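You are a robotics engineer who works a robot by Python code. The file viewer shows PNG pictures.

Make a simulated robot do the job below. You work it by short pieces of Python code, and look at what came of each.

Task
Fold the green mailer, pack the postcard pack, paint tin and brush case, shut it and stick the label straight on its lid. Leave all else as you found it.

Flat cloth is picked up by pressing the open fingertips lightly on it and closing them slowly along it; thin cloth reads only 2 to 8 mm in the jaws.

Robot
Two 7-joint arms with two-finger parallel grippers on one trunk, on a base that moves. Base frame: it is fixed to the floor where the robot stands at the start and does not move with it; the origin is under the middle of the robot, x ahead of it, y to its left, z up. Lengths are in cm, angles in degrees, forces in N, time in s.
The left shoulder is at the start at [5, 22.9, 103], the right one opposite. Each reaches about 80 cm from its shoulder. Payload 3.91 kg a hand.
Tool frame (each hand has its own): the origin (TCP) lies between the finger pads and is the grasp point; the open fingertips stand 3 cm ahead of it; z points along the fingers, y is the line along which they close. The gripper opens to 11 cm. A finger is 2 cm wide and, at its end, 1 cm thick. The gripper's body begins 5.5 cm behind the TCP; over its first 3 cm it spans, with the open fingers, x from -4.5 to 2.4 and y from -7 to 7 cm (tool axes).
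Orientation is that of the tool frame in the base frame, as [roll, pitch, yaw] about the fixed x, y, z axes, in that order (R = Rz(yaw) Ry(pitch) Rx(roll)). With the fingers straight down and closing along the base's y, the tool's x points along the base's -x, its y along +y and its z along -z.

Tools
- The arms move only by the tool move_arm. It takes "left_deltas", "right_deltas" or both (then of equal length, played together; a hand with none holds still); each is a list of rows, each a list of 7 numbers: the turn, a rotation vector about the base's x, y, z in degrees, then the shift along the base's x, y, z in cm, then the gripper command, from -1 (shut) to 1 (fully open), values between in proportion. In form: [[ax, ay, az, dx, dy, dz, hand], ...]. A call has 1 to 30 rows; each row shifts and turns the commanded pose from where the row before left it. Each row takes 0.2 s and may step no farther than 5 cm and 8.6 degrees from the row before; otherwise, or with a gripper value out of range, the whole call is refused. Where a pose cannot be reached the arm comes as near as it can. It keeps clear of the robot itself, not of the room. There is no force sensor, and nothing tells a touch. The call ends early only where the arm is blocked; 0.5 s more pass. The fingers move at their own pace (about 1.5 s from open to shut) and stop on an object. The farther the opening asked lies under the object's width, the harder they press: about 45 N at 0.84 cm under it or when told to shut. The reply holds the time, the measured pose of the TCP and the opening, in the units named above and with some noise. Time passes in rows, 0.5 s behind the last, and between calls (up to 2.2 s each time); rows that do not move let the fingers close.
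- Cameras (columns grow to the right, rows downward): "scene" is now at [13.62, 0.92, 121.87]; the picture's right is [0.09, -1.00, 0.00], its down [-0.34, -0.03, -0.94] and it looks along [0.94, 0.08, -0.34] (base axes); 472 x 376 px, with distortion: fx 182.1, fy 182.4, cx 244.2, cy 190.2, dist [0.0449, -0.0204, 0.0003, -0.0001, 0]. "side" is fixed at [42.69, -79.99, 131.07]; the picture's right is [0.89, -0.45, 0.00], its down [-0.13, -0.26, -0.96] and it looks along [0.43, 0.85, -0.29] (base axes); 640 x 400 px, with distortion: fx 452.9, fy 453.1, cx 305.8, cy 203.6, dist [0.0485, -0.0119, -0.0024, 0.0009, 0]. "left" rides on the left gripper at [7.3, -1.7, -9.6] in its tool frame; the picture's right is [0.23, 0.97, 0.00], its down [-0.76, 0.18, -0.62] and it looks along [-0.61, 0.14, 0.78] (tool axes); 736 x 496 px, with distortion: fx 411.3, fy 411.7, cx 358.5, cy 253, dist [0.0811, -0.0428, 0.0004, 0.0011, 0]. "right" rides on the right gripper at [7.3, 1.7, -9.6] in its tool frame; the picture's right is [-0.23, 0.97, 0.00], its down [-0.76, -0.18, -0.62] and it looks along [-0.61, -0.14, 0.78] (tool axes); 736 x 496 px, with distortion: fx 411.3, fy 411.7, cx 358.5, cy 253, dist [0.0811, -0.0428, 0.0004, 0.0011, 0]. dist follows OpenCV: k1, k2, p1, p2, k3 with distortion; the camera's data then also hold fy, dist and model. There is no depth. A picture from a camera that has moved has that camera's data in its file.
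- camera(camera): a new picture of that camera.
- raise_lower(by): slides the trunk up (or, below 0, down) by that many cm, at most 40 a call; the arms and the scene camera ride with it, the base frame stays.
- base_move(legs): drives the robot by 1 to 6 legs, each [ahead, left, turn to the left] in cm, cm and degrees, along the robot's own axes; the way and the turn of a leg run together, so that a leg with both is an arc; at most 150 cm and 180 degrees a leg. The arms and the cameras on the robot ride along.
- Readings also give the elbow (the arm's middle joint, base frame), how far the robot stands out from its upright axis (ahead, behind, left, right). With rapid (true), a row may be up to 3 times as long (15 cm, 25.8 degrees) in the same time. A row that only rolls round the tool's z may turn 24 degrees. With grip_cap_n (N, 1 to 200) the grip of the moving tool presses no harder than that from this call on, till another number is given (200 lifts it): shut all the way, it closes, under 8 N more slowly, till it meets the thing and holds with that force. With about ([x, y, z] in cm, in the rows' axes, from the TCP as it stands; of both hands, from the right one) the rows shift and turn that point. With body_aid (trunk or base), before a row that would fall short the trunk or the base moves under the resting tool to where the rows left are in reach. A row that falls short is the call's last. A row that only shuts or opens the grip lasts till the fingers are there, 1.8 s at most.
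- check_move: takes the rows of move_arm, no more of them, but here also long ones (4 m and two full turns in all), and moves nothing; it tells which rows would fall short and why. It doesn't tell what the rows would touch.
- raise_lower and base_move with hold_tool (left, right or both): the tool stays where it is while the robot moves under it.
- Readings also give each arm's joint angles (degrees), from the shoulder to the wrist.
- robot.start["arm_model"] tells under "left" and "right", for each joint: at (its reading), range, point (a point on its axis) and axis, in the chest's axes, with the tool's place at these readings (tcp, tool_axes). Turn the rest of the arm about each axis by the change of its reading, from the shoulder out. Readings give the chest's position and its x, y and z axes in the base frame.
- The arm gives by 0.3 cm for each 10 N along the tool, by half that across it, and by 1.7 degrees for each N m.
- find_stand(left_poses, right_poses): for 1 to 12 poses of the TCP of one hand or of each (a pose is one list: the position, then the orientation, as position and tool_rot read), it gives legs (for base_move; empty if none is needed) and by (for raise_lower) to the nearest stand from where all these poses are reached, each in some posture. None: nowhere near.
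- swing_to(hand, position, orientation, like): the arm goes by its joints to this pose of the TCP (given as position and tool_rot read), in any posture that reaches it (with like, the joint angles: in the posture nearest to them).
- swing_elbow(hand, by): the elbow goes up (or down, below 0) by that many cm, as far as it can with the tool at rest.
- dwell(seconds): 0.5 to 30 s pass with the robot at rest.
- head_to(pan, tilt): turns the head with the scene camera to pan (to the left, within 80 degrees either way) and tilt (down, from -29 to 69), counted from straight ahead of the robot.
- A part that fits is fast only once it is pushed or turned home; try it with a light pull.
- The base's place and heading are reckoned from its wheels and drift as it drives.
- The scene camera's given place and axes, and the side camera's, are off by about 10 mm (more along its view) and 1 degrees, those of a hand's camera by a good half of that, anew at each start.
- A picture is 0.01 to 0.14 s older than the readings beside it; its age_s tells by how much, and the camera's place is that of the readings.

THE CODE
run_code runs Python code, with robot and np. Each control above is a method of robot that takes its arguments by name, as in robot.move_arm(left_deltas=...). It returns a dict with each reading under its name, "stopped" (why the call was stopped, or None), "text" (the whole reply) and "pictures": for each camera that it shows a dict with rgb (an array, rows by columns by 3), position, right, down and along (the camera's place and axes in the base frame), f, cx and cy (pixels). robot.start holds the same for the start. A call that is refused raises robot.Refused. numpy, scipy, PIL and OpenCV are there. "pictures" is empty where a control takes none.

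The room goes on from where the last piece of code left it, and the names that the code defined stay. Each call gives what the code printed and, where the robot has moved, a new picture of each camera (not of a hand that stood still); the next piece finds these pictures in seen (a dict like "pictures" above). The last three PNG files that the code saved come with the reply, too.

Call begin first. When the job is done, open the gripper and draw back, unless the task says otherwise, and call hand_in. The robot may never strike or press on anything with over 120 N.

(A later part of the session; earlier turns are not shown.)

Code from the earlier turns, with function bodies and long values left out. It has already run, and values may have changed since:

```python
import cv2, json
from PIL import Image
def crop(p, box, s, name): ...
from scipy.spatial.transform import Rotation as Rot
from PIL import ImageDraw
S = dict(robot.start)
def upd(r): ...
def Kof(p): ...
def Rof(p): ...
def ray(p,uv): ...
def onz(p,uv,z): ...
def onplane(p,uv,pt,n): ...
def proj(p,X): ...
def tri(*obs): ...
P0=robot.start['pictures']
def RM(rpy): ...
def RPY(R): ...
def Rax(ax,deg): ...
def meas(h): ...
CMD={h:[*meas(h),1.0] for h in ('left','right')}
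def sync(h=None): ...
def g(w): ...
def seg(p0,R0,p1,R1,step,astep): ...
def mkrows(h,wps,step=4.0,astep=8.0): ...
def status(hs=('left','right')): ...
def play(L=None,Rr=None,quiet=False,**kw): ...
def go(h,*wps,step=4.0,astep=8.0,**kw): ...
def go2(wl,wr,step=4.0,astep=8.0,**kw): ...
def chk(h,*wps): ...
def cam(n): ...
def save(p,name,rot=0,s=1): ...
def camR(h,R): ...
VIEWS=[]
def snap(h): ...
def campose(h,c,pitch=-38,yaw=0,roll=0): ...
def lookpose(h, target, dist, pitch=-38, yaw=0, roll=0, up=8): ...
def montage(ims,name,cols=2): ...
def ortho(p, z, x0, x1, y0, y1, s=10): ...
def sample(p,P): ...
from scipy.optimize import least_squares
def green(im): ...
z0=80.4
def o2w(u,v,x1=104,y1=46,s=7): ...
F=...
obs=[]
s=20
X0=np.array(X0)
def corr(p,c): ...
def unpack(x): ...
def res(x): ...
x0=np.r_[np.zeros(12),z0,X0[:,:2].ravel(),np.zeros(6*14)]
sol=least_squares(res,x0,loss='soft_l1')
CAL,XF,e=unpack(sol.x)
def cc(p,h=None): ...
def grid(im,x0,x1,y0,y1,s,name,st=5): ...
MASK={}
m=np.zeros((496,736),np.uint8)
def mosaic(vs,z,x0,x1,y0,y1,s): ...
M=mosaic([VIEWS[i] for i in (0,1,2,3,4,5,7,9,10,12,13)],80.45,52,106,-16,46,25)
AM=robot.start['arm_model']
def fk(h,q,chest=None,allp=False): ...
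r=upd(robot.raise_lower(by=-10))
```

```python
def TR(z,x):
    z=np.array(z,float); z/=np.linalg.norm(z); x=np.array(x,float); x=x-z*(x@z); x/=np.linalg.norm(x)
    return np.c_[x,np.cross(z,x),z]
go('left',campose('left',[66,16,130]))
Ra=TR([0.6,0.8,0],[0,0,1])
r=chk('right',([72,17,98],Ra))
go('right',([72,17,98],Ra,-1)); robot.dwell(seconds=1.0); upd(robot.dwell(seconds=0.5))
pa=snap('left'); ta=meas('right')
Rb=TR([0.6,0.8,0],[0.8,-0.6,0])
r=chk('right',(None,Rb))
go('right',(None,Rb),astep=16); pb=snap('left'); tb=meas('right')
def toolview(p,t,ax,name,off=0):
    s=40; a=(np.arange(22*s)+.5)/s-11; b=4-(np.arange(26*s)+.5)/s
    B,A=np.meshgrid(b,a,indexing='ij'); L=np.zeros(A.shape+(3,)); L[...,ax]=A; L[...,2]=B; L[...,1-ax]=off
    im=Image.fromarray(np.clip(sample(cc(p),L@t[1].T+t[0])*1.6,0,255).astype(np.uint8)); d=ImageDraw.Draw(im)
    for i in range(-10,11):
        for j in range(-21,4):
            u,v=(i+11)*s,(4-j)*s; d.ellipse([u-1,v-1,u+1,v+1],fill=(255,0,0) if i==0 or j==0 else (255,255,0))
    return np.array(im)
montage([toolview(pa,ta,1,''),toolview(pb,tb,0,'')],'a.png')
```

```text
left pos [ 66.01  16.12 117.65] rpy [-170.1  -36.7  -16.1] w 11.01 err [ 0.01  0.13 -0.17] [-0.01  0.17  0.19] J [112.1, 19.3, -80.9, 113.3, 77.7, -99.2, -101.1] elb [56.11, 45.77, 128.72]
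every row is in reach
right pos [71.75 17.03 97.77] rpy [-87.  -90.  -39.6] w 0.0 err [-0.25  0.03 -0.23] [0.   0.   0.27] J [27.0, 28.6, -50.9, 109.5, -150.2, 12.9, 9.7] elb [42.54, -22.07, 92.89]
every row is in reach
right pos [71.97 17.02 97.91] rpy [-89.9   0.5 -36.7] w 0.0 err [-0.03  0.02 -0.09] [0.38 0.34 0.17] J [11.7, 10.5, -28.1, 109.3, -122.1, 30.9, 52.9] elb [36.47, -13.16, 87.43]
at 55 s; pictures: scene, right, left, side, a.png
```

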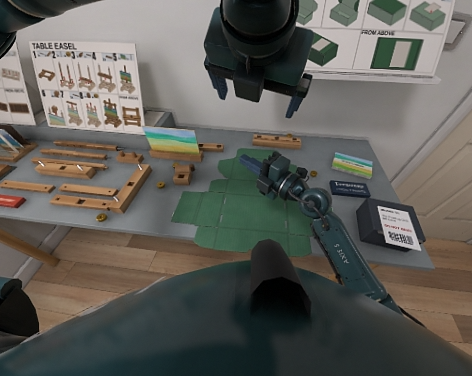

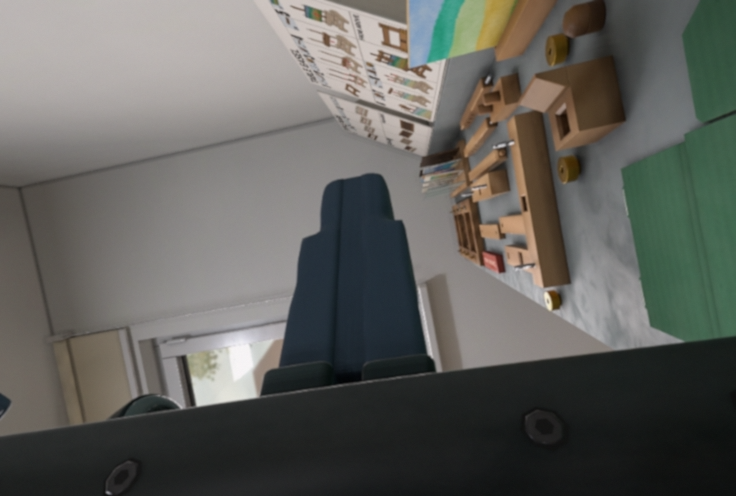

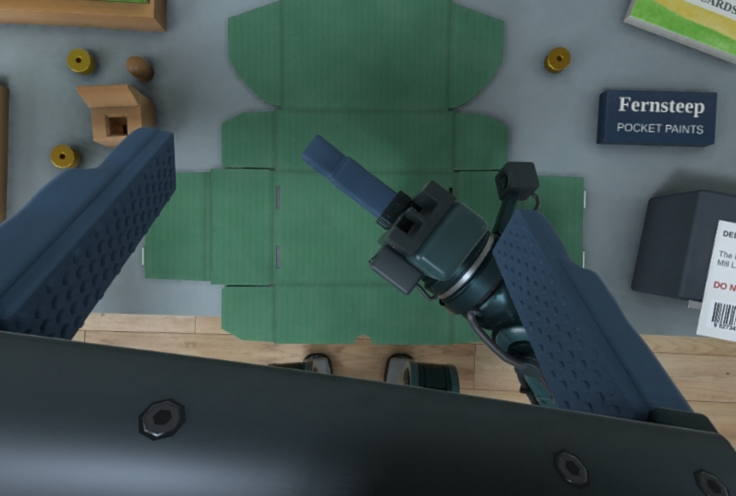

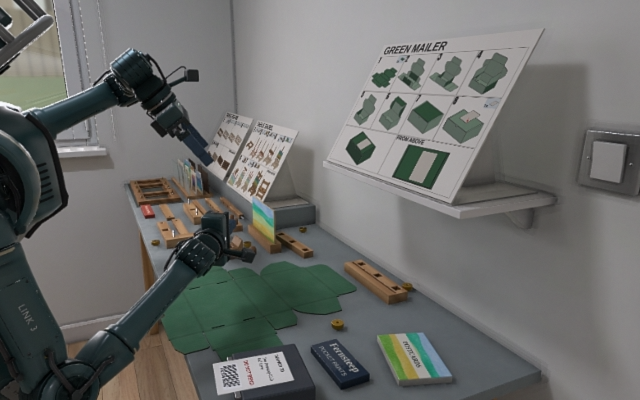

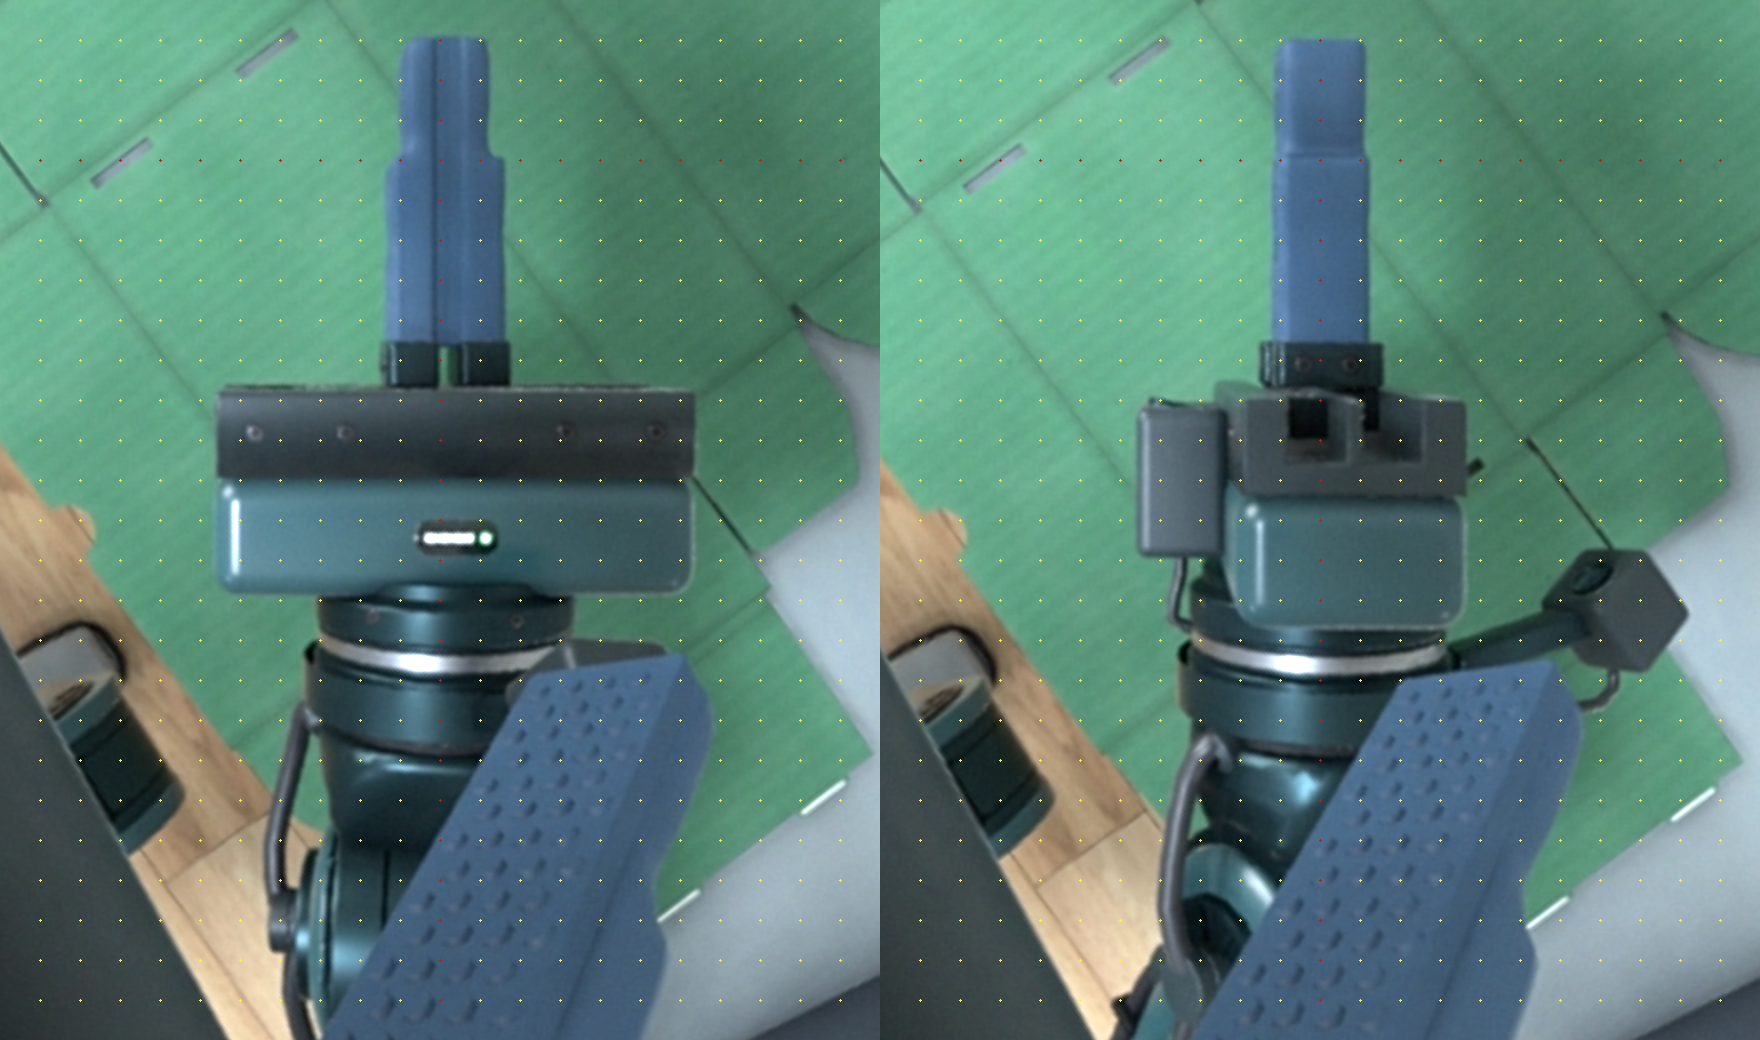

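```python
A_,B_,H_=6.68,10.78,7.05
def hinge(pt,ax,deg):
    R=Rax(ax,deg); M=np.eye(4); M[:3,:3]=R; M[:3,3]=np.array(pt,float)-R@np.array(pt,float); return M
BOX=dict(x=68.48,y=14.72,z=80.45,yaw=0,pitch=0,roll=0,F=0,B=0,eFL=0,eFR=0,eBL=0,eBR=0,SL=0,SR=0,tL=0,tR=0,iL=0,iR=0,L=0,wL=0,wR=0,T=0)
def frames(b):
    M=np.eye(4); M[:3,:3]=RM([b['roll'],b['pitch'],b['yaw']]); M[:3,3]=[b['x'],b['y'],b['z']]; zc=-0.08
    f={'base':M}
    f['F']=M@hinge([-A_,0,zc],'y',b['F']); f['B']=M@hinge([A_,0,zc],'y',-b['B'])
    f['L']=f['B']@hinge([A_+H_,0,zc],'y',-b['L']); f['T']=f['L']@hinge([26.77,0,zc],'y',-b['T'])
    for k,s in (('L',1),('R',-1)):
        f['eF'+k]=f['F']@hinge([0,s*10.52,zc],'x',s*b['eF'+k]); f['eB'+k]=f['B']@hinge([0,s*10.52,zc],'x',s*b['eB'+k])
        f['S'+k]=M@hinge([0,s*B_,zc],'x',s*b['S'+k]); f['t'+k]=f['S'+k]@hinge([0,s*18.03,zc],'x',s*b['t'+k]); f['i'+k]=f['t'+k]@hinge([0,s*18.63,zc],'x',s*b['i'+k])
        f['w'+k]=f['L']@hinge([0,s*9.72,zc],'x',s*b['w'+k])
    return f
POLY={'base':[(-A_,-B_),(A_,-B_),(A_,B_),(-A_,B_)],'F':[(-A_,-10.52),(-A_,10.52),(-A_-H_,10.52),(-A_-H_,-10.52)],'B':[(A_,-10.52),(A_,10.52),(A_+H_,10.52),(A_+H_,-10.52)],
 'L':[(A_+H_,-9.72),(A_+H_,9.72),(26.77,9.72),(26.77,-9.72)],'T':[(26.77,-9.22),(26.77,9.22),(31.3,9.22),(32.65,8.7),(33.2,7.3),(33.2,-7.3),(32.65,-8.7),(31.3,-9.22)]}
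for k,s in (('L',1),('R',-1)):
    ear=[(6.95,10.52),(6.95,16.4),(7.3,16.75),(11.95,16.75),(13.3,14.2),(13.55,10.52)]
    POLY['eB'+k]=[(x,s*y) for x,y in ear]; POLY['eF'+k]=[(-x,s*y) for x,y in ear]
    POLY['S'+k]=[(-6.78,s*B_),(6.78,s*B_),(6.78,s*18.03),(-6.78,s*18.03)]
    POLY['t'+k]=[(-6.45,s*18.03),(6.45,s*18.03),(6.45,s*18.63),(-6.45,s*18.63)]
    POLY['i'+k]=[(-6.4,s*18.63),(6.4,s*18.63),(6.07,s*25.55),(-6.07,s*25.55)]
    POLY['w'+k]=[(x,s*y) for x,y in [(14.05,9.72),(14.15,10.7),(15.3,12.6),(17.2,14.4),(19.5,15.88),(23.9,15.88),(26.05,9.72)]]
def bp(b,k,xy,z=0):
    xy=np.atleast_2d(np.array(xy,float)); P=np.c_[xy,np.full(len(xy),z),np.ones(len(xy))]@frames(b)[k].T; return P[:,:3] if len(P)>1 else P[0,:3]
def overlay(p,b,s=2,h=None,keys=None,gain=1.3,box=None):
    q=cc(p,h); im=Image.fromarray(np.clip(p['rgb']*gain,0,255).astype(np.uint8)); im=im.resize((int(im.width*s),int(im.height*s)),Image.BICUBIC); d=ImageDraw.Draw(im)
    pl=[(k,v) for k,v in POLY.items() if keys is None or k in keys]+[('base',[(x-1.37,y-.22),(x+1.37,y-.22),(x+1.37,y+.22),(x-1.37,y+.22)]) for x in(-3.5,3.5) for y in(-10.22,10.22)]
    for k,v in pl:
        P=bp(b,k,v); 
        for i in range(len(P)):
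            Q=np.linspace(P[i],P[(i+1)%len(P)],8); C=(Q-q['position'])@Rof(q).T
            ok=(C[:,2]>1)&((C[:,0]**2+C[:,1]**2)<2.4*C[:,2]**2)
            if ok.sum()>1: d.line([tuple((u+.5)*s) for u in proj(q,Q[ok])],fill=(255,60,60),width=1)
    if box: im=im.crop([int(x*s) for x in box])
    return np.array(im)
def fit(b,free,obs,verbose=True):
    # obs: (picture, panel, (X,Y) on flat blank, pixel)
    def r(x):
        c=dict(b); c.update(zip(free,x)); return np.concatenate([proj(cc(p),bp(c,k,xy))[0]-uv for p,k,xy,uv in obs])
    so=least_squares(r,[b[k] for k in free]); c=dict(b); c.update(zip(free,map(float,so.x)))
    if verbose: print({k:round(c[k],2) for k in free},'res',so.fun)
    return c
Image.fromarray(overlay(pb,BOX,3,box=(120,0,620,360))).save('a.png')
```

```text
at 55 s; pictures: a.png
```

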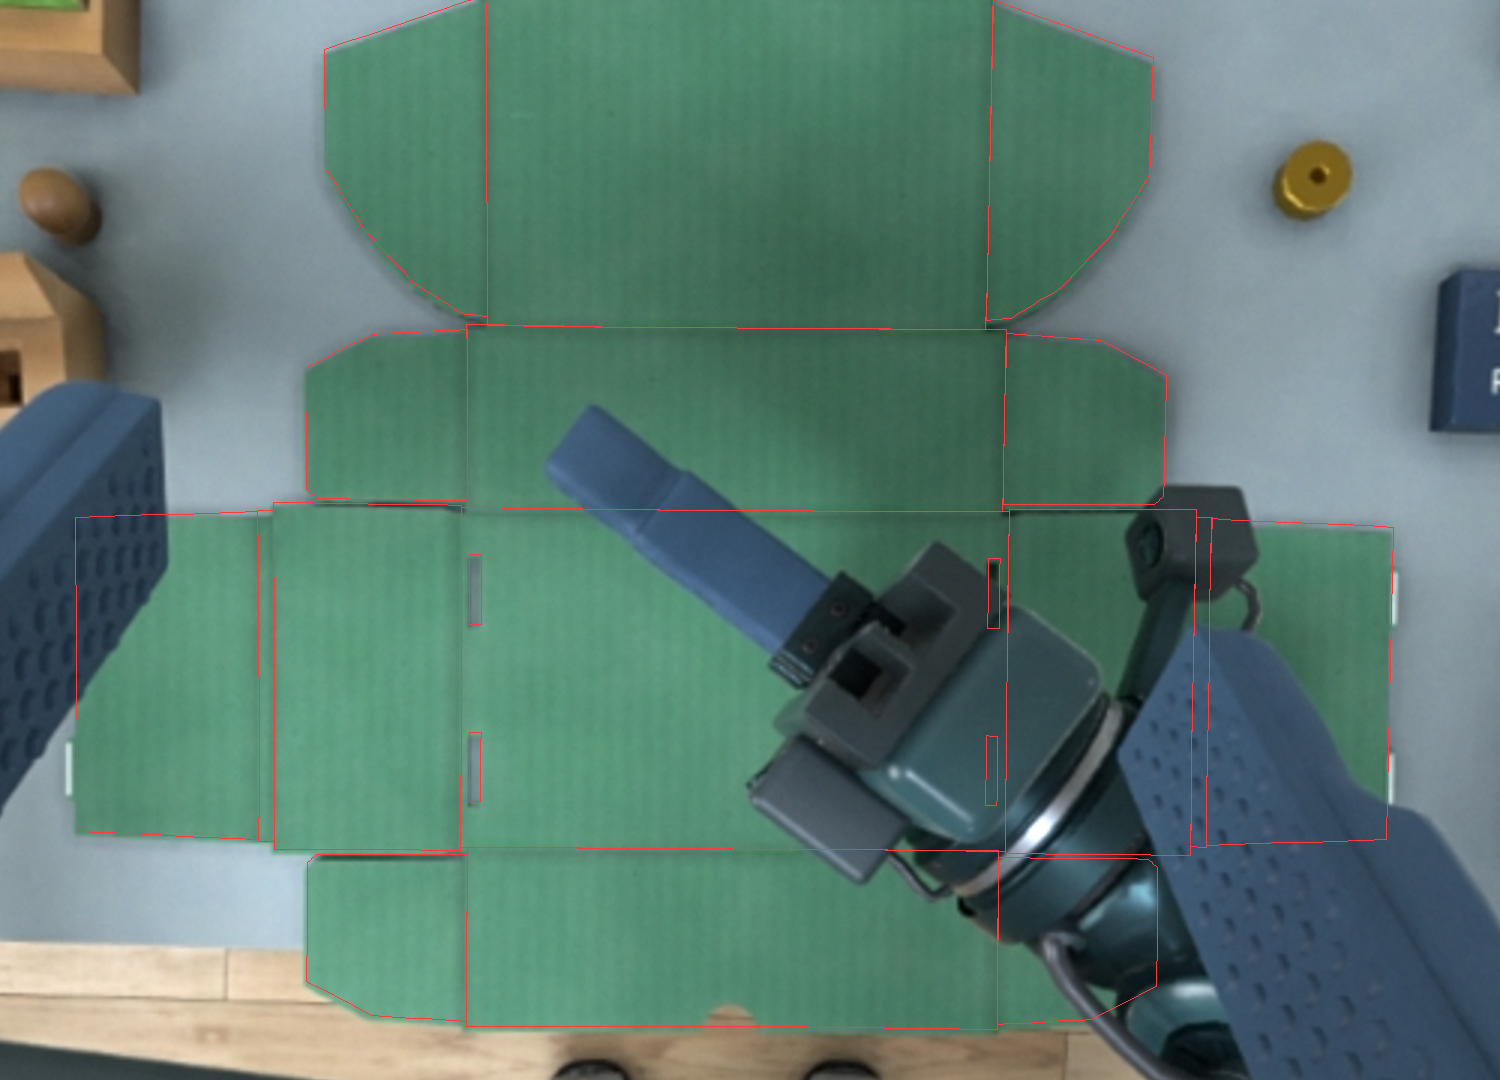

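```python
from matplotlib.path import Path as MPath
```

```text
Traceback (most recent call last):
  File "code18", line 2, in <module>
    from matplotlib.path import Path as MPath
ModuleNotFoundError: No module named 'matplotlib'
at 55 s; pictures: none, as the robot has not moved
```

```python
sp=[((6.07,25.55),(333,352)),((-6.07,25.55),(184,377)),((23.9,-15.88),(776,525)),((11.95,-16.75),(620,574)),((7.3,-16.75),(545,593)),((3.5,-10.22),(452,556)),((-3.5,-10.22),(345,583)),((3.5,10.22),(357,429)),((-3.5,10.22),(261,449)),((23.9,15.88),(575,354)),((-11.95,-16.75),(225,677))]
ps=P0['side']
def rs(c): 
    q=corr(ps,c); return np.r_[np.concatenate([proj(q,bp(BOX,'base',xy))[0]-(np.array(uv)/3.5+[119.5,159.5]) for xy,uv in sp])/0.5, c/np.array([1,1,1.5,1,1,1])]
so=least_squares(rs,np.zeros(6),loss='soft_l1'); CAL['side']=so.x; print(so.x,so.fun*.5)
def boxpts(x0,x1,y0,y1,z0,z1,st=0.5):
    ax=[np.linspace(a,b,max(2,int(np.ceil((b-a)/st))+1)) for a,b in((x0,x1),(y0,y1),(z0,z1))]
    G=np.stack(np.meshgrid(*ax,indexing='ij'),-1); m=np.ones(G.shape[:3],bool); m[1:-1,1:-1,1:-1]=False; return G[m]
def gparts(h,w):
    d={}; sy=-1 if h=='left' else 1
    for k,s in(('f+',1),('f-',-1)):
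        P=np.r_[boxpts(-1.05,1.05,w/2,w/2+1.05,0,3,.35),boxpts(-1.15,1.15,w/2,w/2+1.4,-4.5,0),boxpts(-1.45,1.45,w/2,w/2+1.55,-5.5,-4.5)]; P[:,1]*=s; d[k]=P
    yb=max(5.6,w/2+1.5)
    d['body']=np.r_[boxpts(-2.4,2.4,-yb,yb,-10.6,-5.5,.8),boxpts(-4.5,-2.4,-3,3,-9.8,-6,.8),boxpts(-3.3,3.3,-3.3,3.3,-17,-10.6,1.5),boxpts(-4.2,4.2,-4.2,4.2,-23,-17,2)]
    d['cam']=np.r_[boxpts(5.6,9.3,sy*1.7-2,sy*1.7+2,-12.8,-9.4,1),boxpts(3,6,sy*1-1,sy*1+1,-13,-11,1)]
    return d
def pdist(P2,poly):
    V=np.array(poly,float); D=np.full(len(P2),1e9); ins=np.zeros(len(P2),bool)
    for i in range(len(V)):
        a,b=V[i],V[(i+1)%len(V)]; e=b-a; t=np.clip((P2-a)@e/(e@e),0,1); D=np.minimum(D,np.linalg.norm(P2-a-t[:,None]*e,axis=1))
        ins^=((a[1]>P2[:,1])!=(b[1]>P2[:,1]))&(P2[:,0]<e[0]*(P2[:,1]-a[1])/(e[1]+1e-12)+a[0])
    return np.where(ins,0,D)
ZT=80.28
def edge_x(y): return 56.87+0.033*y
def clear(h,p,R,w,b,thr=1.0,other=None):
    out={}; fr=frames(b); G={k:P@R.T+np.array(p) for k,P in gparts(h,w).items()}
    for gk,W in G.items():
        dx=edge_x(W[:,1])-W[:,0]; dz=W[:,2]-ZT; d=np.where((dx>0)&(dz>0),np.hypot(dx,dz),np.maximum(dx,dz)).min()
        if d<thr: out[gk+':table']=round(float(d),2)
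        for k,poly in POLY.items():
            L=(W-fr[k][:3,3])@fr[k][:3,:3]; d=np.hypot(pdist(L[:,:2],poly),L[:,2]+.08).min()-.08
            if d<thr: out[gk+':'+k]=round(float(d),2)
    if other is not None:
        from scipy.spatial import cKDTree
        oh='left' if h=='right' else 'right'; O=np.concatenate(list(gparts(oh,other[2]).values()))@other[1].T+other[0]
        out['hands']=round(float(cKDTree(O).query(np.concatenate(list(G.values())))[0].min()),1)
    return out
def tipat(X,R,n,w=0,finger=0):
    # TCP such that the fingertip just touches the plane through X with outward normal n; tip centre lies over X
    n=np.array(n,float); n/=np.linalg.norm(n)
    ys=(-w/2-1.05,w/2+1.05) if finger==0 else (finger*w/2,finger*(w/2+1.05))
    C=np.array([[x,y,3] for x in(-1.05,1.05) for y in ys])@R.T; d=C@n; k=np.exp(-(d-d.min())/0.25); c=(k@C)/k.sum()
    c=c+n*(d.min()-c@n); return np.array(X,float)-c
def pface(b,k,xy,outer=True):
    f=frames(b)[k]; return bp(b,k,xy,-0.16 if outer else 0), (-f[:3,2] if outer else f[:3,2])
def ik(h,p,R,q0,chest=None):
    lo,hi=np.array(AM[h]['range']).T; q0=np.clip(q0,lo+1,hi-1)
    def r(q):
        P,RR=fk(h,q,chest); return np.r_[(P-p)*3,Rot.from_matrix(RR@R.T).as_rotvec(degrees=True),(q-q0)*0.003]
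    so=least_squares(r,q0,bounds=(lo,hi),max_nfev=60); return so.x,np.linalg.norm(so.fun[:6])
def iks(h,p,R,n=16,seed=0):
    rng=np.random.default_rng(seed); lo,hi=np.array(AM[h]['range']).T; out=[]
    for i in range(n):
        q0=np.r_[rng.uniform(40,110),rng.uniform(10,60),rng.uniform(-110,-40),90,rng.uniform(-150,150),rng.choice([-70,70]),rng.uniform(-150,150)]
        q,e=ik(h,np.array(p,float),R,q0)
        if e<0.5: out.append((round(float(np.minimum(q-lo,hi-q).min())),q.round(),fk(h,q,allp=True)[2][3].round()))
    return sorted(out,key=lambda a:-a[0])
Image.fromarray(overlay(P0['side'],BOX,4,h='side',box=(130,240,380,370))).save('a.png')
```

```text
[ 0.28 -0.6  -1.08 -0.99 -0.    0.27] [-0.04 -0.29 -0.37  0.16  0.06  0.   -0.67 -0.02  0.96 -0.28 -0.08  0.19 -0.63  0.1  -0.07  0.1   0.24 -0.15  0.51  0.13  0.24 -0.01  0.14 -0.3  -0.36 -0.5
 -0.    0.13]
at 55 s; pictures: a.png
```

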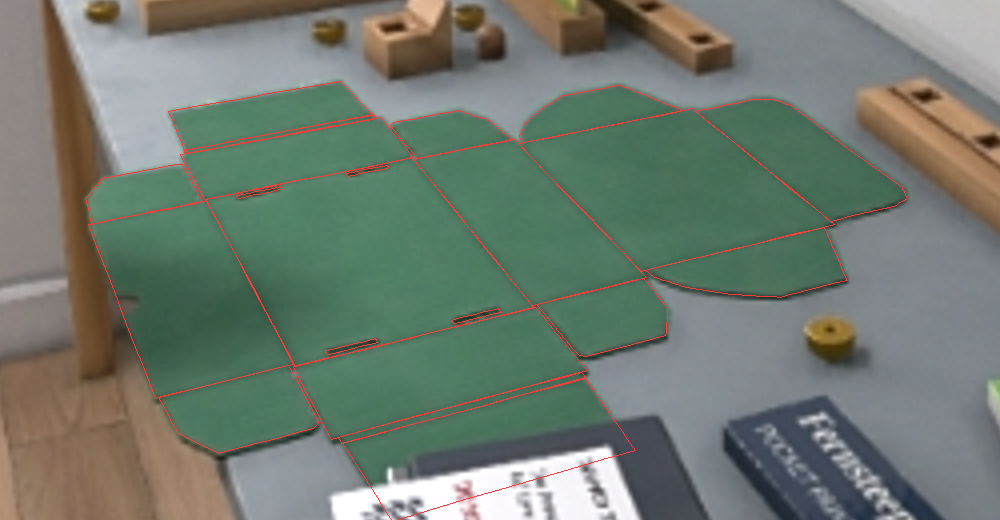

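```python
RH=TR([0.1,-0.42,-0.9],[0,1,0]); pH=tipat([68.5,20.5,80.45],RH,[0,0,1])
def frontpose(th,r=5.8,Y=-4.5,yaw=25):
    b=dict(BOX,F=th); X,n=pface(b,'F',(-A_-r,Y)); p=np.radians(max(-3,(th-20)*0.55))
    R=TR([np.cos(p)*np.cos(np.radians(yaw)),np.cos(p)*np.sin(np.radians(yaw)),-np.sin(p)],[0,0,1]); return tipat(X,R,n),R,b
for th in (-8,0,10,20,30,45,60,90,120,135):
    p,R,b=frontpose(th); print(th,p,clear('right',p,R,0,b,1.5,other=(pH,RH,0)))
for x in iks('right',*frontpose(-8)[:2])[:4]: print(x)
for x in iks('left',pH,RH)[:4]: print(x)
p,R,_=frontpose(-10)
chk('right',([60,0,98],R),([48,5,92],R),([48,5,79],R),(p,R),*[frontpose(t)[:2] for t in (20,45,70,90,120,135)])
chk('left',([66,28,105],RH),(pH+[0,0,4],RH),(pH,RH))
```

```text
-8 [53.52  8.75 78.23] {'f+:table': 0.44, 'f+:F': -0.04, 'f-:table': 0.92, 'f-:F': -0.07, 'hands': 14.5}
0 [53.33  8.98 79.08] {'f+:table': 0.63, 'f+:F': -0.0, 'f-:table': 1.11, 'f-:F': -0.0, 'hands': 14.4}
10 [53.27  9.26 80.04] {'f+:table': 0.71, 'f+:F': 0.0, 'f-:table': 1.19, 'f-:F': 0.08, 'hands': 14.1}
20 [53.34  9.47 81.16] {'f+:table': 0.69, 'f+:F': 0.0, 'f-:table': 1.17, 'f-:F': 0.15, 'hands': 13.4}
30 [53.59  9.59 82.39] {'f+:table': 0.95, 'f+:F': 0.0, 'f-:table': 1.28, 'f-:F': 0.22, 'hands': 12.7}
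45 [54.36  9.69 84.08] {'f+:F': -0.0, 'f-:F': 0.31, 'hands': 11.6}
60 [55.52  9.75 85.49] {'f+:F': -0.0, 'f-:F': 0.38, 'hands': 10.7}
90 [58.56  9.85 87.23] {'f+:F': 0.0, 'f-:F': 0.44, 'hands': 9.4}
120 [61.9  10.03 87.38] {'f+:F': 0.0, 'f-:F': 0.38, 'hands': 8.3}
135 [63.5  10.15 86.91] {'f+:F': -0.0, 'f-:F': 0.31, 'hands': 6.2}
(42, array([  19.,   36., -100.,  102.,  -89.,  -71.,  -61.]), array([ 37., -25.,  92.]))
(42, array([  6.,  37., -84., 102., -98., -60., -60.]), array([ 32., -25.,  91.]))
(42, array([ 17.,  37., -98., 102.,  90.,  70., 119.]), array([ 36., -25.,  92.]))
(42, array([  -6.,   34.,  -68.,  102., -107.,  -50.,  -58.]), array([ 27., -25.,  90.]))
(44, array([ 68.,  37., -92., 100.,  76., -54., -29.]), array([ 53.,  55., 107.]))
(44, array([ 73.,  37., -97., 100.,  79., -50., -28.]), array([ 53.,  54., 109.]))
(44, array([ 69.,  37., -92., 100.,  77., -53., -29.]), array([ 53.,  55., 108.]))
(41, array([ 43.,  32., -59., 100.,  62., -74., -38.]), array([48., 52., 98.]))
right hand would fall short: row 2, 3, 4, 5, 6, 7, 8, 9, 10 (row 2: the arm would meet the robot's body; short by 5.8 cm and 0.0 degrees; another posture of the arm reaches the last pose; with body_aid the robot looks for a place from which the rows are in reach)
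every row is in reach
at 55 s; pictures: scene, side
```

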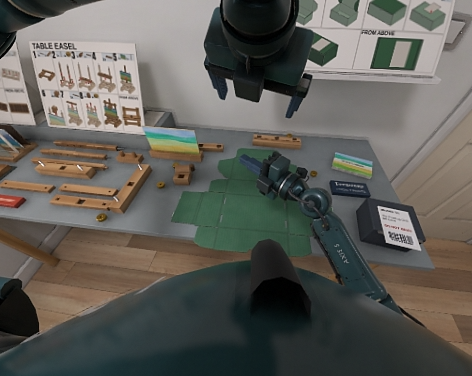

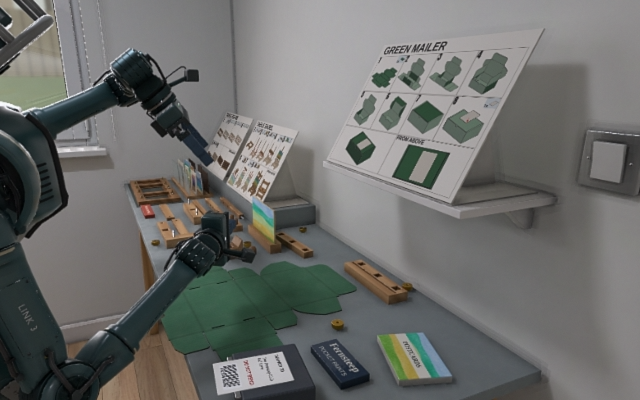

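```python
for yaw in (40,50):
    p,R,b=frontpose(-10,r=6.0,yaw=yaw); print(p,clear('right',p,R,0,b,2.5))
    chk('right',([62,5,96],R),([50.5,4,92],R),([50.5,4,78],R),(p,R),*[frontpose(t,yaw=yaw)[:2] for t in (20,45,70,90,120,135)])
```

```text
[53.96  7.98 77.98] {'f+:table': 0.2, 'f+:F': -0.03, 'f+:eFR': 2.11, 'f-:table': 0.9, 'f-:F': -0.05, 'body:eFR': 1.96}
right hand would fall short: row 4 (row 4: the arm would meet the robot's body; short by 4.3 cm and 0.0 degrees; another posture of the arm reaches the last pose; with body_aid the robot looks for a place from which the rows are in reach)
[54.43  7.62 77.98] {'f+:table': -0.02, 'f+:F': -0.01, 'f+:eFR': 1.2, 'f-:table': 0.8, 'f-:F': -0.06, 'body:table': 1.59, 'body:eFR': 0.4}
every row is in reach
at 55 s; pictures: scene, side
```

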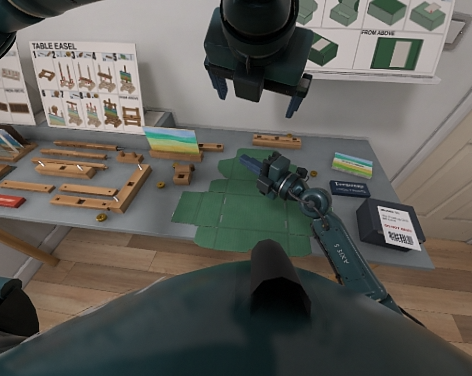

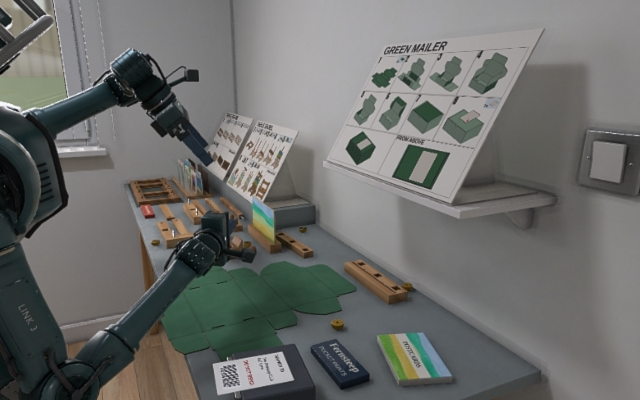

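```python
p,R,_=frontpose(-10)
go('right',([62,3,98],R))
r=upd(robot.base_move(legs=[[-8,0,0]])); sync(); print(S['robot x, y, heading'])
go('left',([64,28,108],RH,-1),(pH+[0,0,3],RH)); 
chk('right',([48,6,92],R),([48,6,78],R),(p,R),*[frontpose(t)[:2] for t in (20,45,70,90,120,135)])
pl=snap('left'); Image.fromarray(overlay(pl,BOX,2)).save('a.png')
```

```text
right pos [61.81  3.22 98.04] rpy [   1.2  -87.3 -156.1] w 0.0 err [-0.19  0.22  0.04] [-0.18  0.25  0.1 ] J [-24.8, 13.5, -14.7, 137.7, -160.9, 17.8, -12.3] elb [18.09, -15.09, 88.49]
[15.9, 14.47, 0.2]
left pos [68.65 21.04 86.78] rpy [173.1  25.   87. ] w 0.0 err [0.04 0.18 0.07] [-0.28  0.09 -0.1 ] J [69.2, 30.2, -82.6, 82.3, 85.0, -61.4, -43.5] elb [46.55, 51.43, 107.34]
right hand would fall short: row 1, 2 (row 1: the arm would meet the robot's body; short by 3.1 cm and 0.0 degrees; another posture of the arm reaches the last pose; with body_aid the robot looks for a place from which the rows are in reach)
at 64 s; pictures: scene, right, left, side, a.png
```

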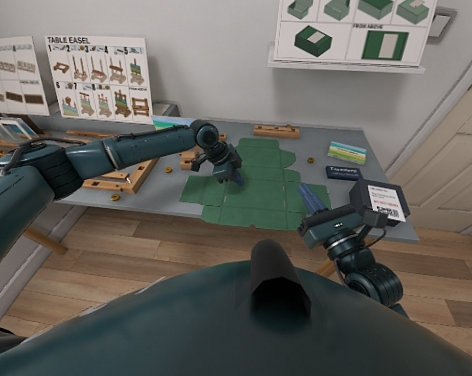

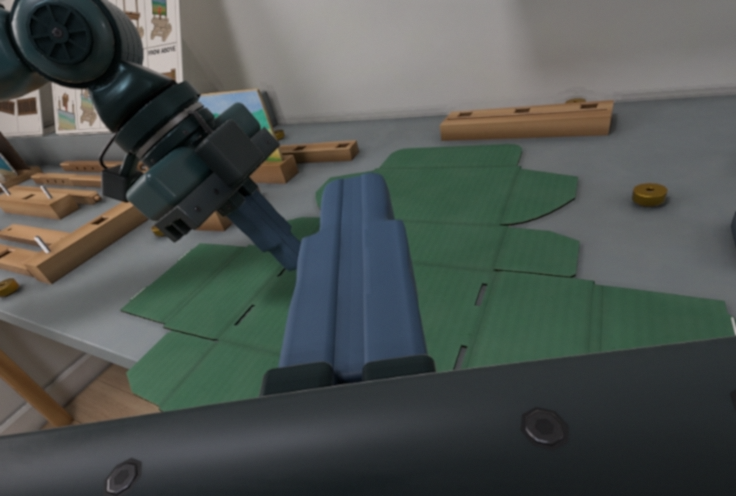

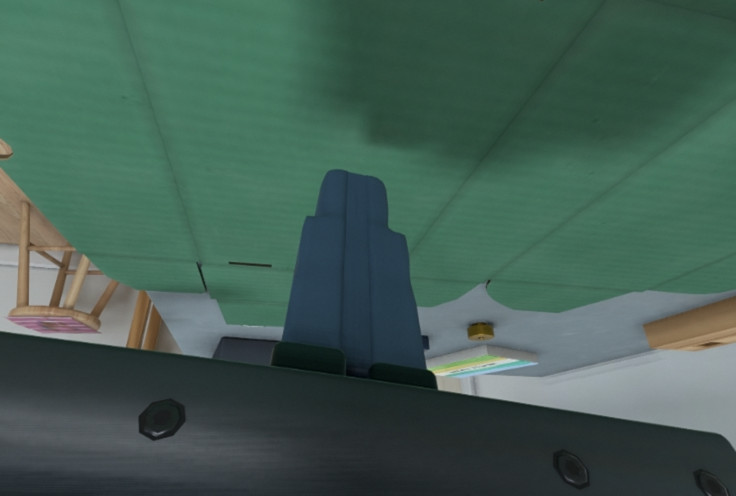

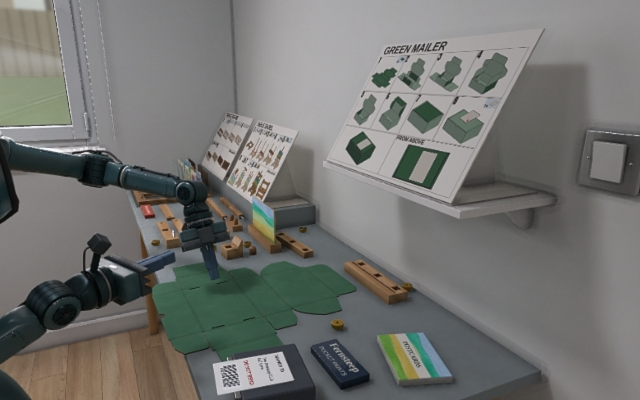

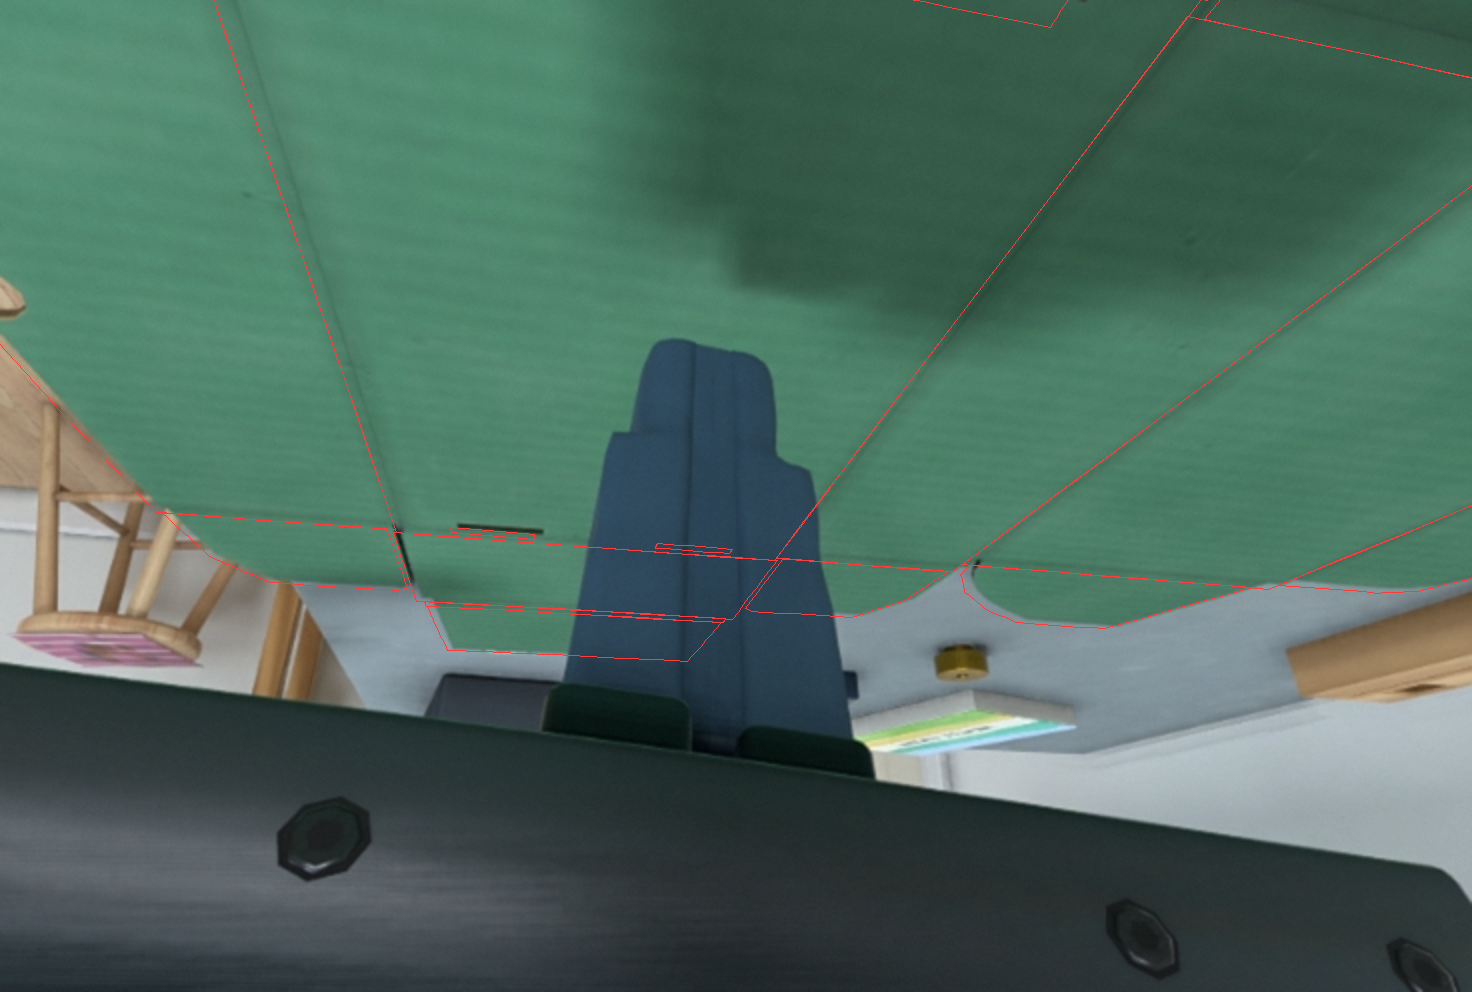

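```python
pr=snap('right')
BOX=fit(BOX,['x','y','yaw'],[(pl,'base',(-3.5,-10.3),(249.7,264.2)),(pl,'base',(13.9,-10.2),(488,283)),(pl,'base',(-6.85,-10.6),(199,263.5)),(pr,'base',(3.5,-10.22),(481.5,294.5)),(pr,'base',(-3.5,10.22),(243,315)),(pr,'base',(23.9,-15.88),(578,178)),(pr,'base',(-6.07,25.55),(122,311))])
r=upd(robot.swing_elbow(hand='right',by=18)); print(r['text'][:0]); status(['right'])
for dz in (1.0,0.4,0.2,0,-0.2,-0.4):
    go('left',(pH+[0,0,dz],RH),step=1,quiet=True); print(dz,meas('left')[0]-CMD['left'][0],Rot.from_matrix(meas('left')[1]@RH.T).as_rotvec(degrees=True))
p,R,_=frontpose(-10)
chk('right',([49,6,92],R),([49,6,78],R),(p,R),*[frontpose(t)[:2] for t in (20,45,70,90,120,135)])
```

```text
{'x': 68.56, 'y': 14.72, 'yaw': 0.68} res [-0.46  3.   -4.6   0.6  -1.    1.87 -0.71 -4.3   1.59 -2.85 -2.77 -4.17 -2.97 -2.59]

right pos [54.18  2.99 97.91] rpy [  -1.4  -87.3 -153.3] w 0.0 err [-0.02  0.   -0.02] [-0.  -0.   0.1] J [-24.8, 13.6, -14.7, 137.6, -161.0, 17.7, -12.1] elb [9.81, -15.09, 88.59]
1.0 [0.09 0.14 0.16] [-0.18  0.08 -0.  ]
0.4 [0.12 0.18 0.02] [-0.18  0.08 -0.  ]
0.2 [0.04 0.14 0.17] [-0.18  0.08 -0.  ]
0 [0.04 0.07 0.06] [-0.18  0.08 -0.  ]
-0.2 [ 0.01  0.21 -0.08] [-0.18  0.08 -0.  ]
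-0.4 [-0.01  0.04  0.17] [-0.28  0.09 -0.  ]
right hand would fall short: row 1, 2 (row 1: the arm would meet the robot's body; short by 2.4 cm and 0.0 degrees; another posture of the arm reaches the last pose; with body_aid the robot looks for a place from which the rows are in reach)
at 68 s; pictures: scene, left, side
```

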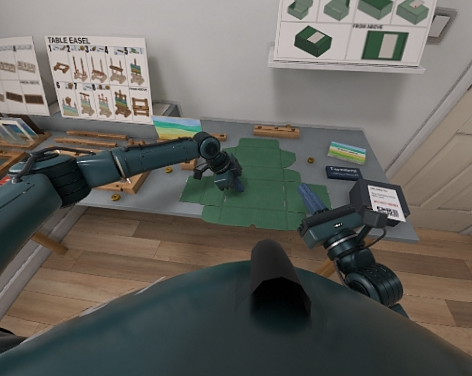

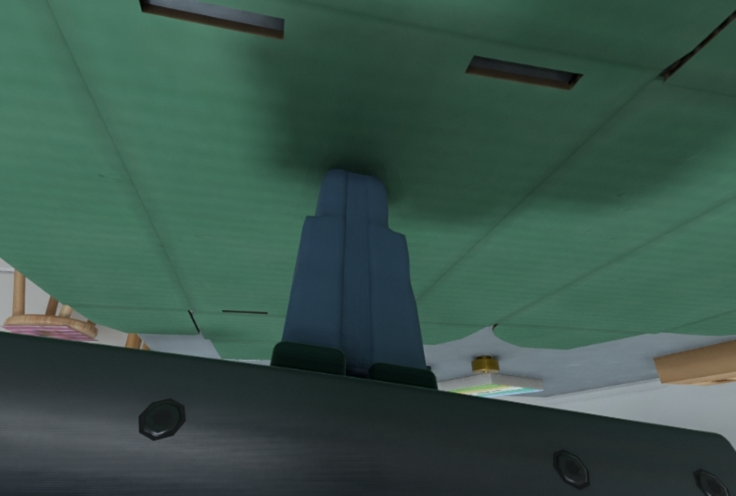

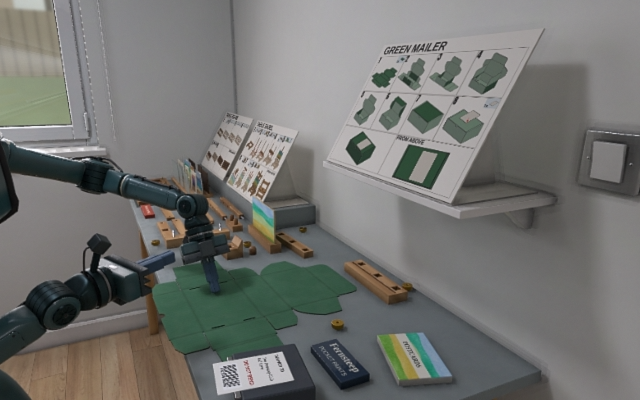

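```python
pl2=snap('left')
ob=[(pl,'base',(-3.5,-10.3),(249.7,264.2)),(pl,'base',(13.9,-10.2),(488,283)),(pl,'base',(-6.85,-10.6),(199,263.5)),(pr,'base',(3.5,-10.22),(481.5,294.5)),(pr,'base',(-3.5,10.22),(243,315)),(pr,'base',(23.9,-15.88),(578,178)),(pr,'base',(-6.07,25.55),(122,311)),
 (pl2,'base',(2.13,10.0),(465,72)),(pl2,'base',(4.87,10.0),(572,90)),(pl2,'base',(-2.13,10.0),(283,39))]
b2=fit(BOX,['x','y','z','yaw'],ob)
b3=fit(BOX,['x','y','z','yaw','pitch','roll'],ob)
montage([overlay(pl2,b2,2),overlay(pr,b2,2)],'a.png',1)
crop(pl2,(440,30,680,110),6,'b.png')
r=robot.swing_elbow(hand='right',by=10); print(r['text'],r['stopped'])
```

```text
{'x': 68.74, 'y': 15.01, 'z': 80.28, 'yaw': 0.07} res [ 0.82 -1.14 -3.08 -2.16 -0.18 -2.58 -3.53 -3.74  1.54 -4.17 -3.33 -2.78 -0.64 -4.81  0.17  0.18 -3.7  -1.21  1.37  0.96]
{'x': 68.74, 'y': 15.0, 'z': 80.29, 'yaw': 0.05, 'pitch': -0.03, 'roll': -0.23} res [ 0.68 -0.38 -3.12 -1.31 -0.35 -1.82 -3.43 -4.2   1.77 -3.99 -3.02 -3.51 -0.01 -4.27  0.07 -0.11 -4.04 -1.43  1.72  0.56]
t: 68.8
left_position: [68.6, 20.9, 83.47]
left_tool_rot: [173.1, 25.0, 87.1]
left_grip_width: 0.0
left_joint angles: [66.0, 28.8, -83.2, 79.1, 83.5, -58.5, -45.7]
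left_elbow: [46.64, 50.77, 105.93]
right_position: [54.16, 2.99, 97.91]
right_tool_rot: [-1.2, -87.3, -153.5]
right_grip_width: 0.0
right_joint angles: [-24.8, 13.6, -14.7, 137.6, -161.0, 17.7, -12.1]
right_elbow: [9.81, -15.09, 88.59]
right hand out of reach, approached as far as the arm can: row 1
trunk travel left (down, up): [-39.0, 11.3]
robot x, y, heading: [15.86, 14.47, 0.2]
stands out: [58.0, 29.5, 42.7, 35.5]
chest position: [15.88, 14.46, 116.97]
chest axes: [[1.0, 0.0023, 0.0003], [-0.0023, 1.0, 0.0], [-0.0003, 0.0, 1.0]]
head pan, tilt: [4.9, 50.1] None
at 69 s; pictures: scene, side, a.png, b.png
```

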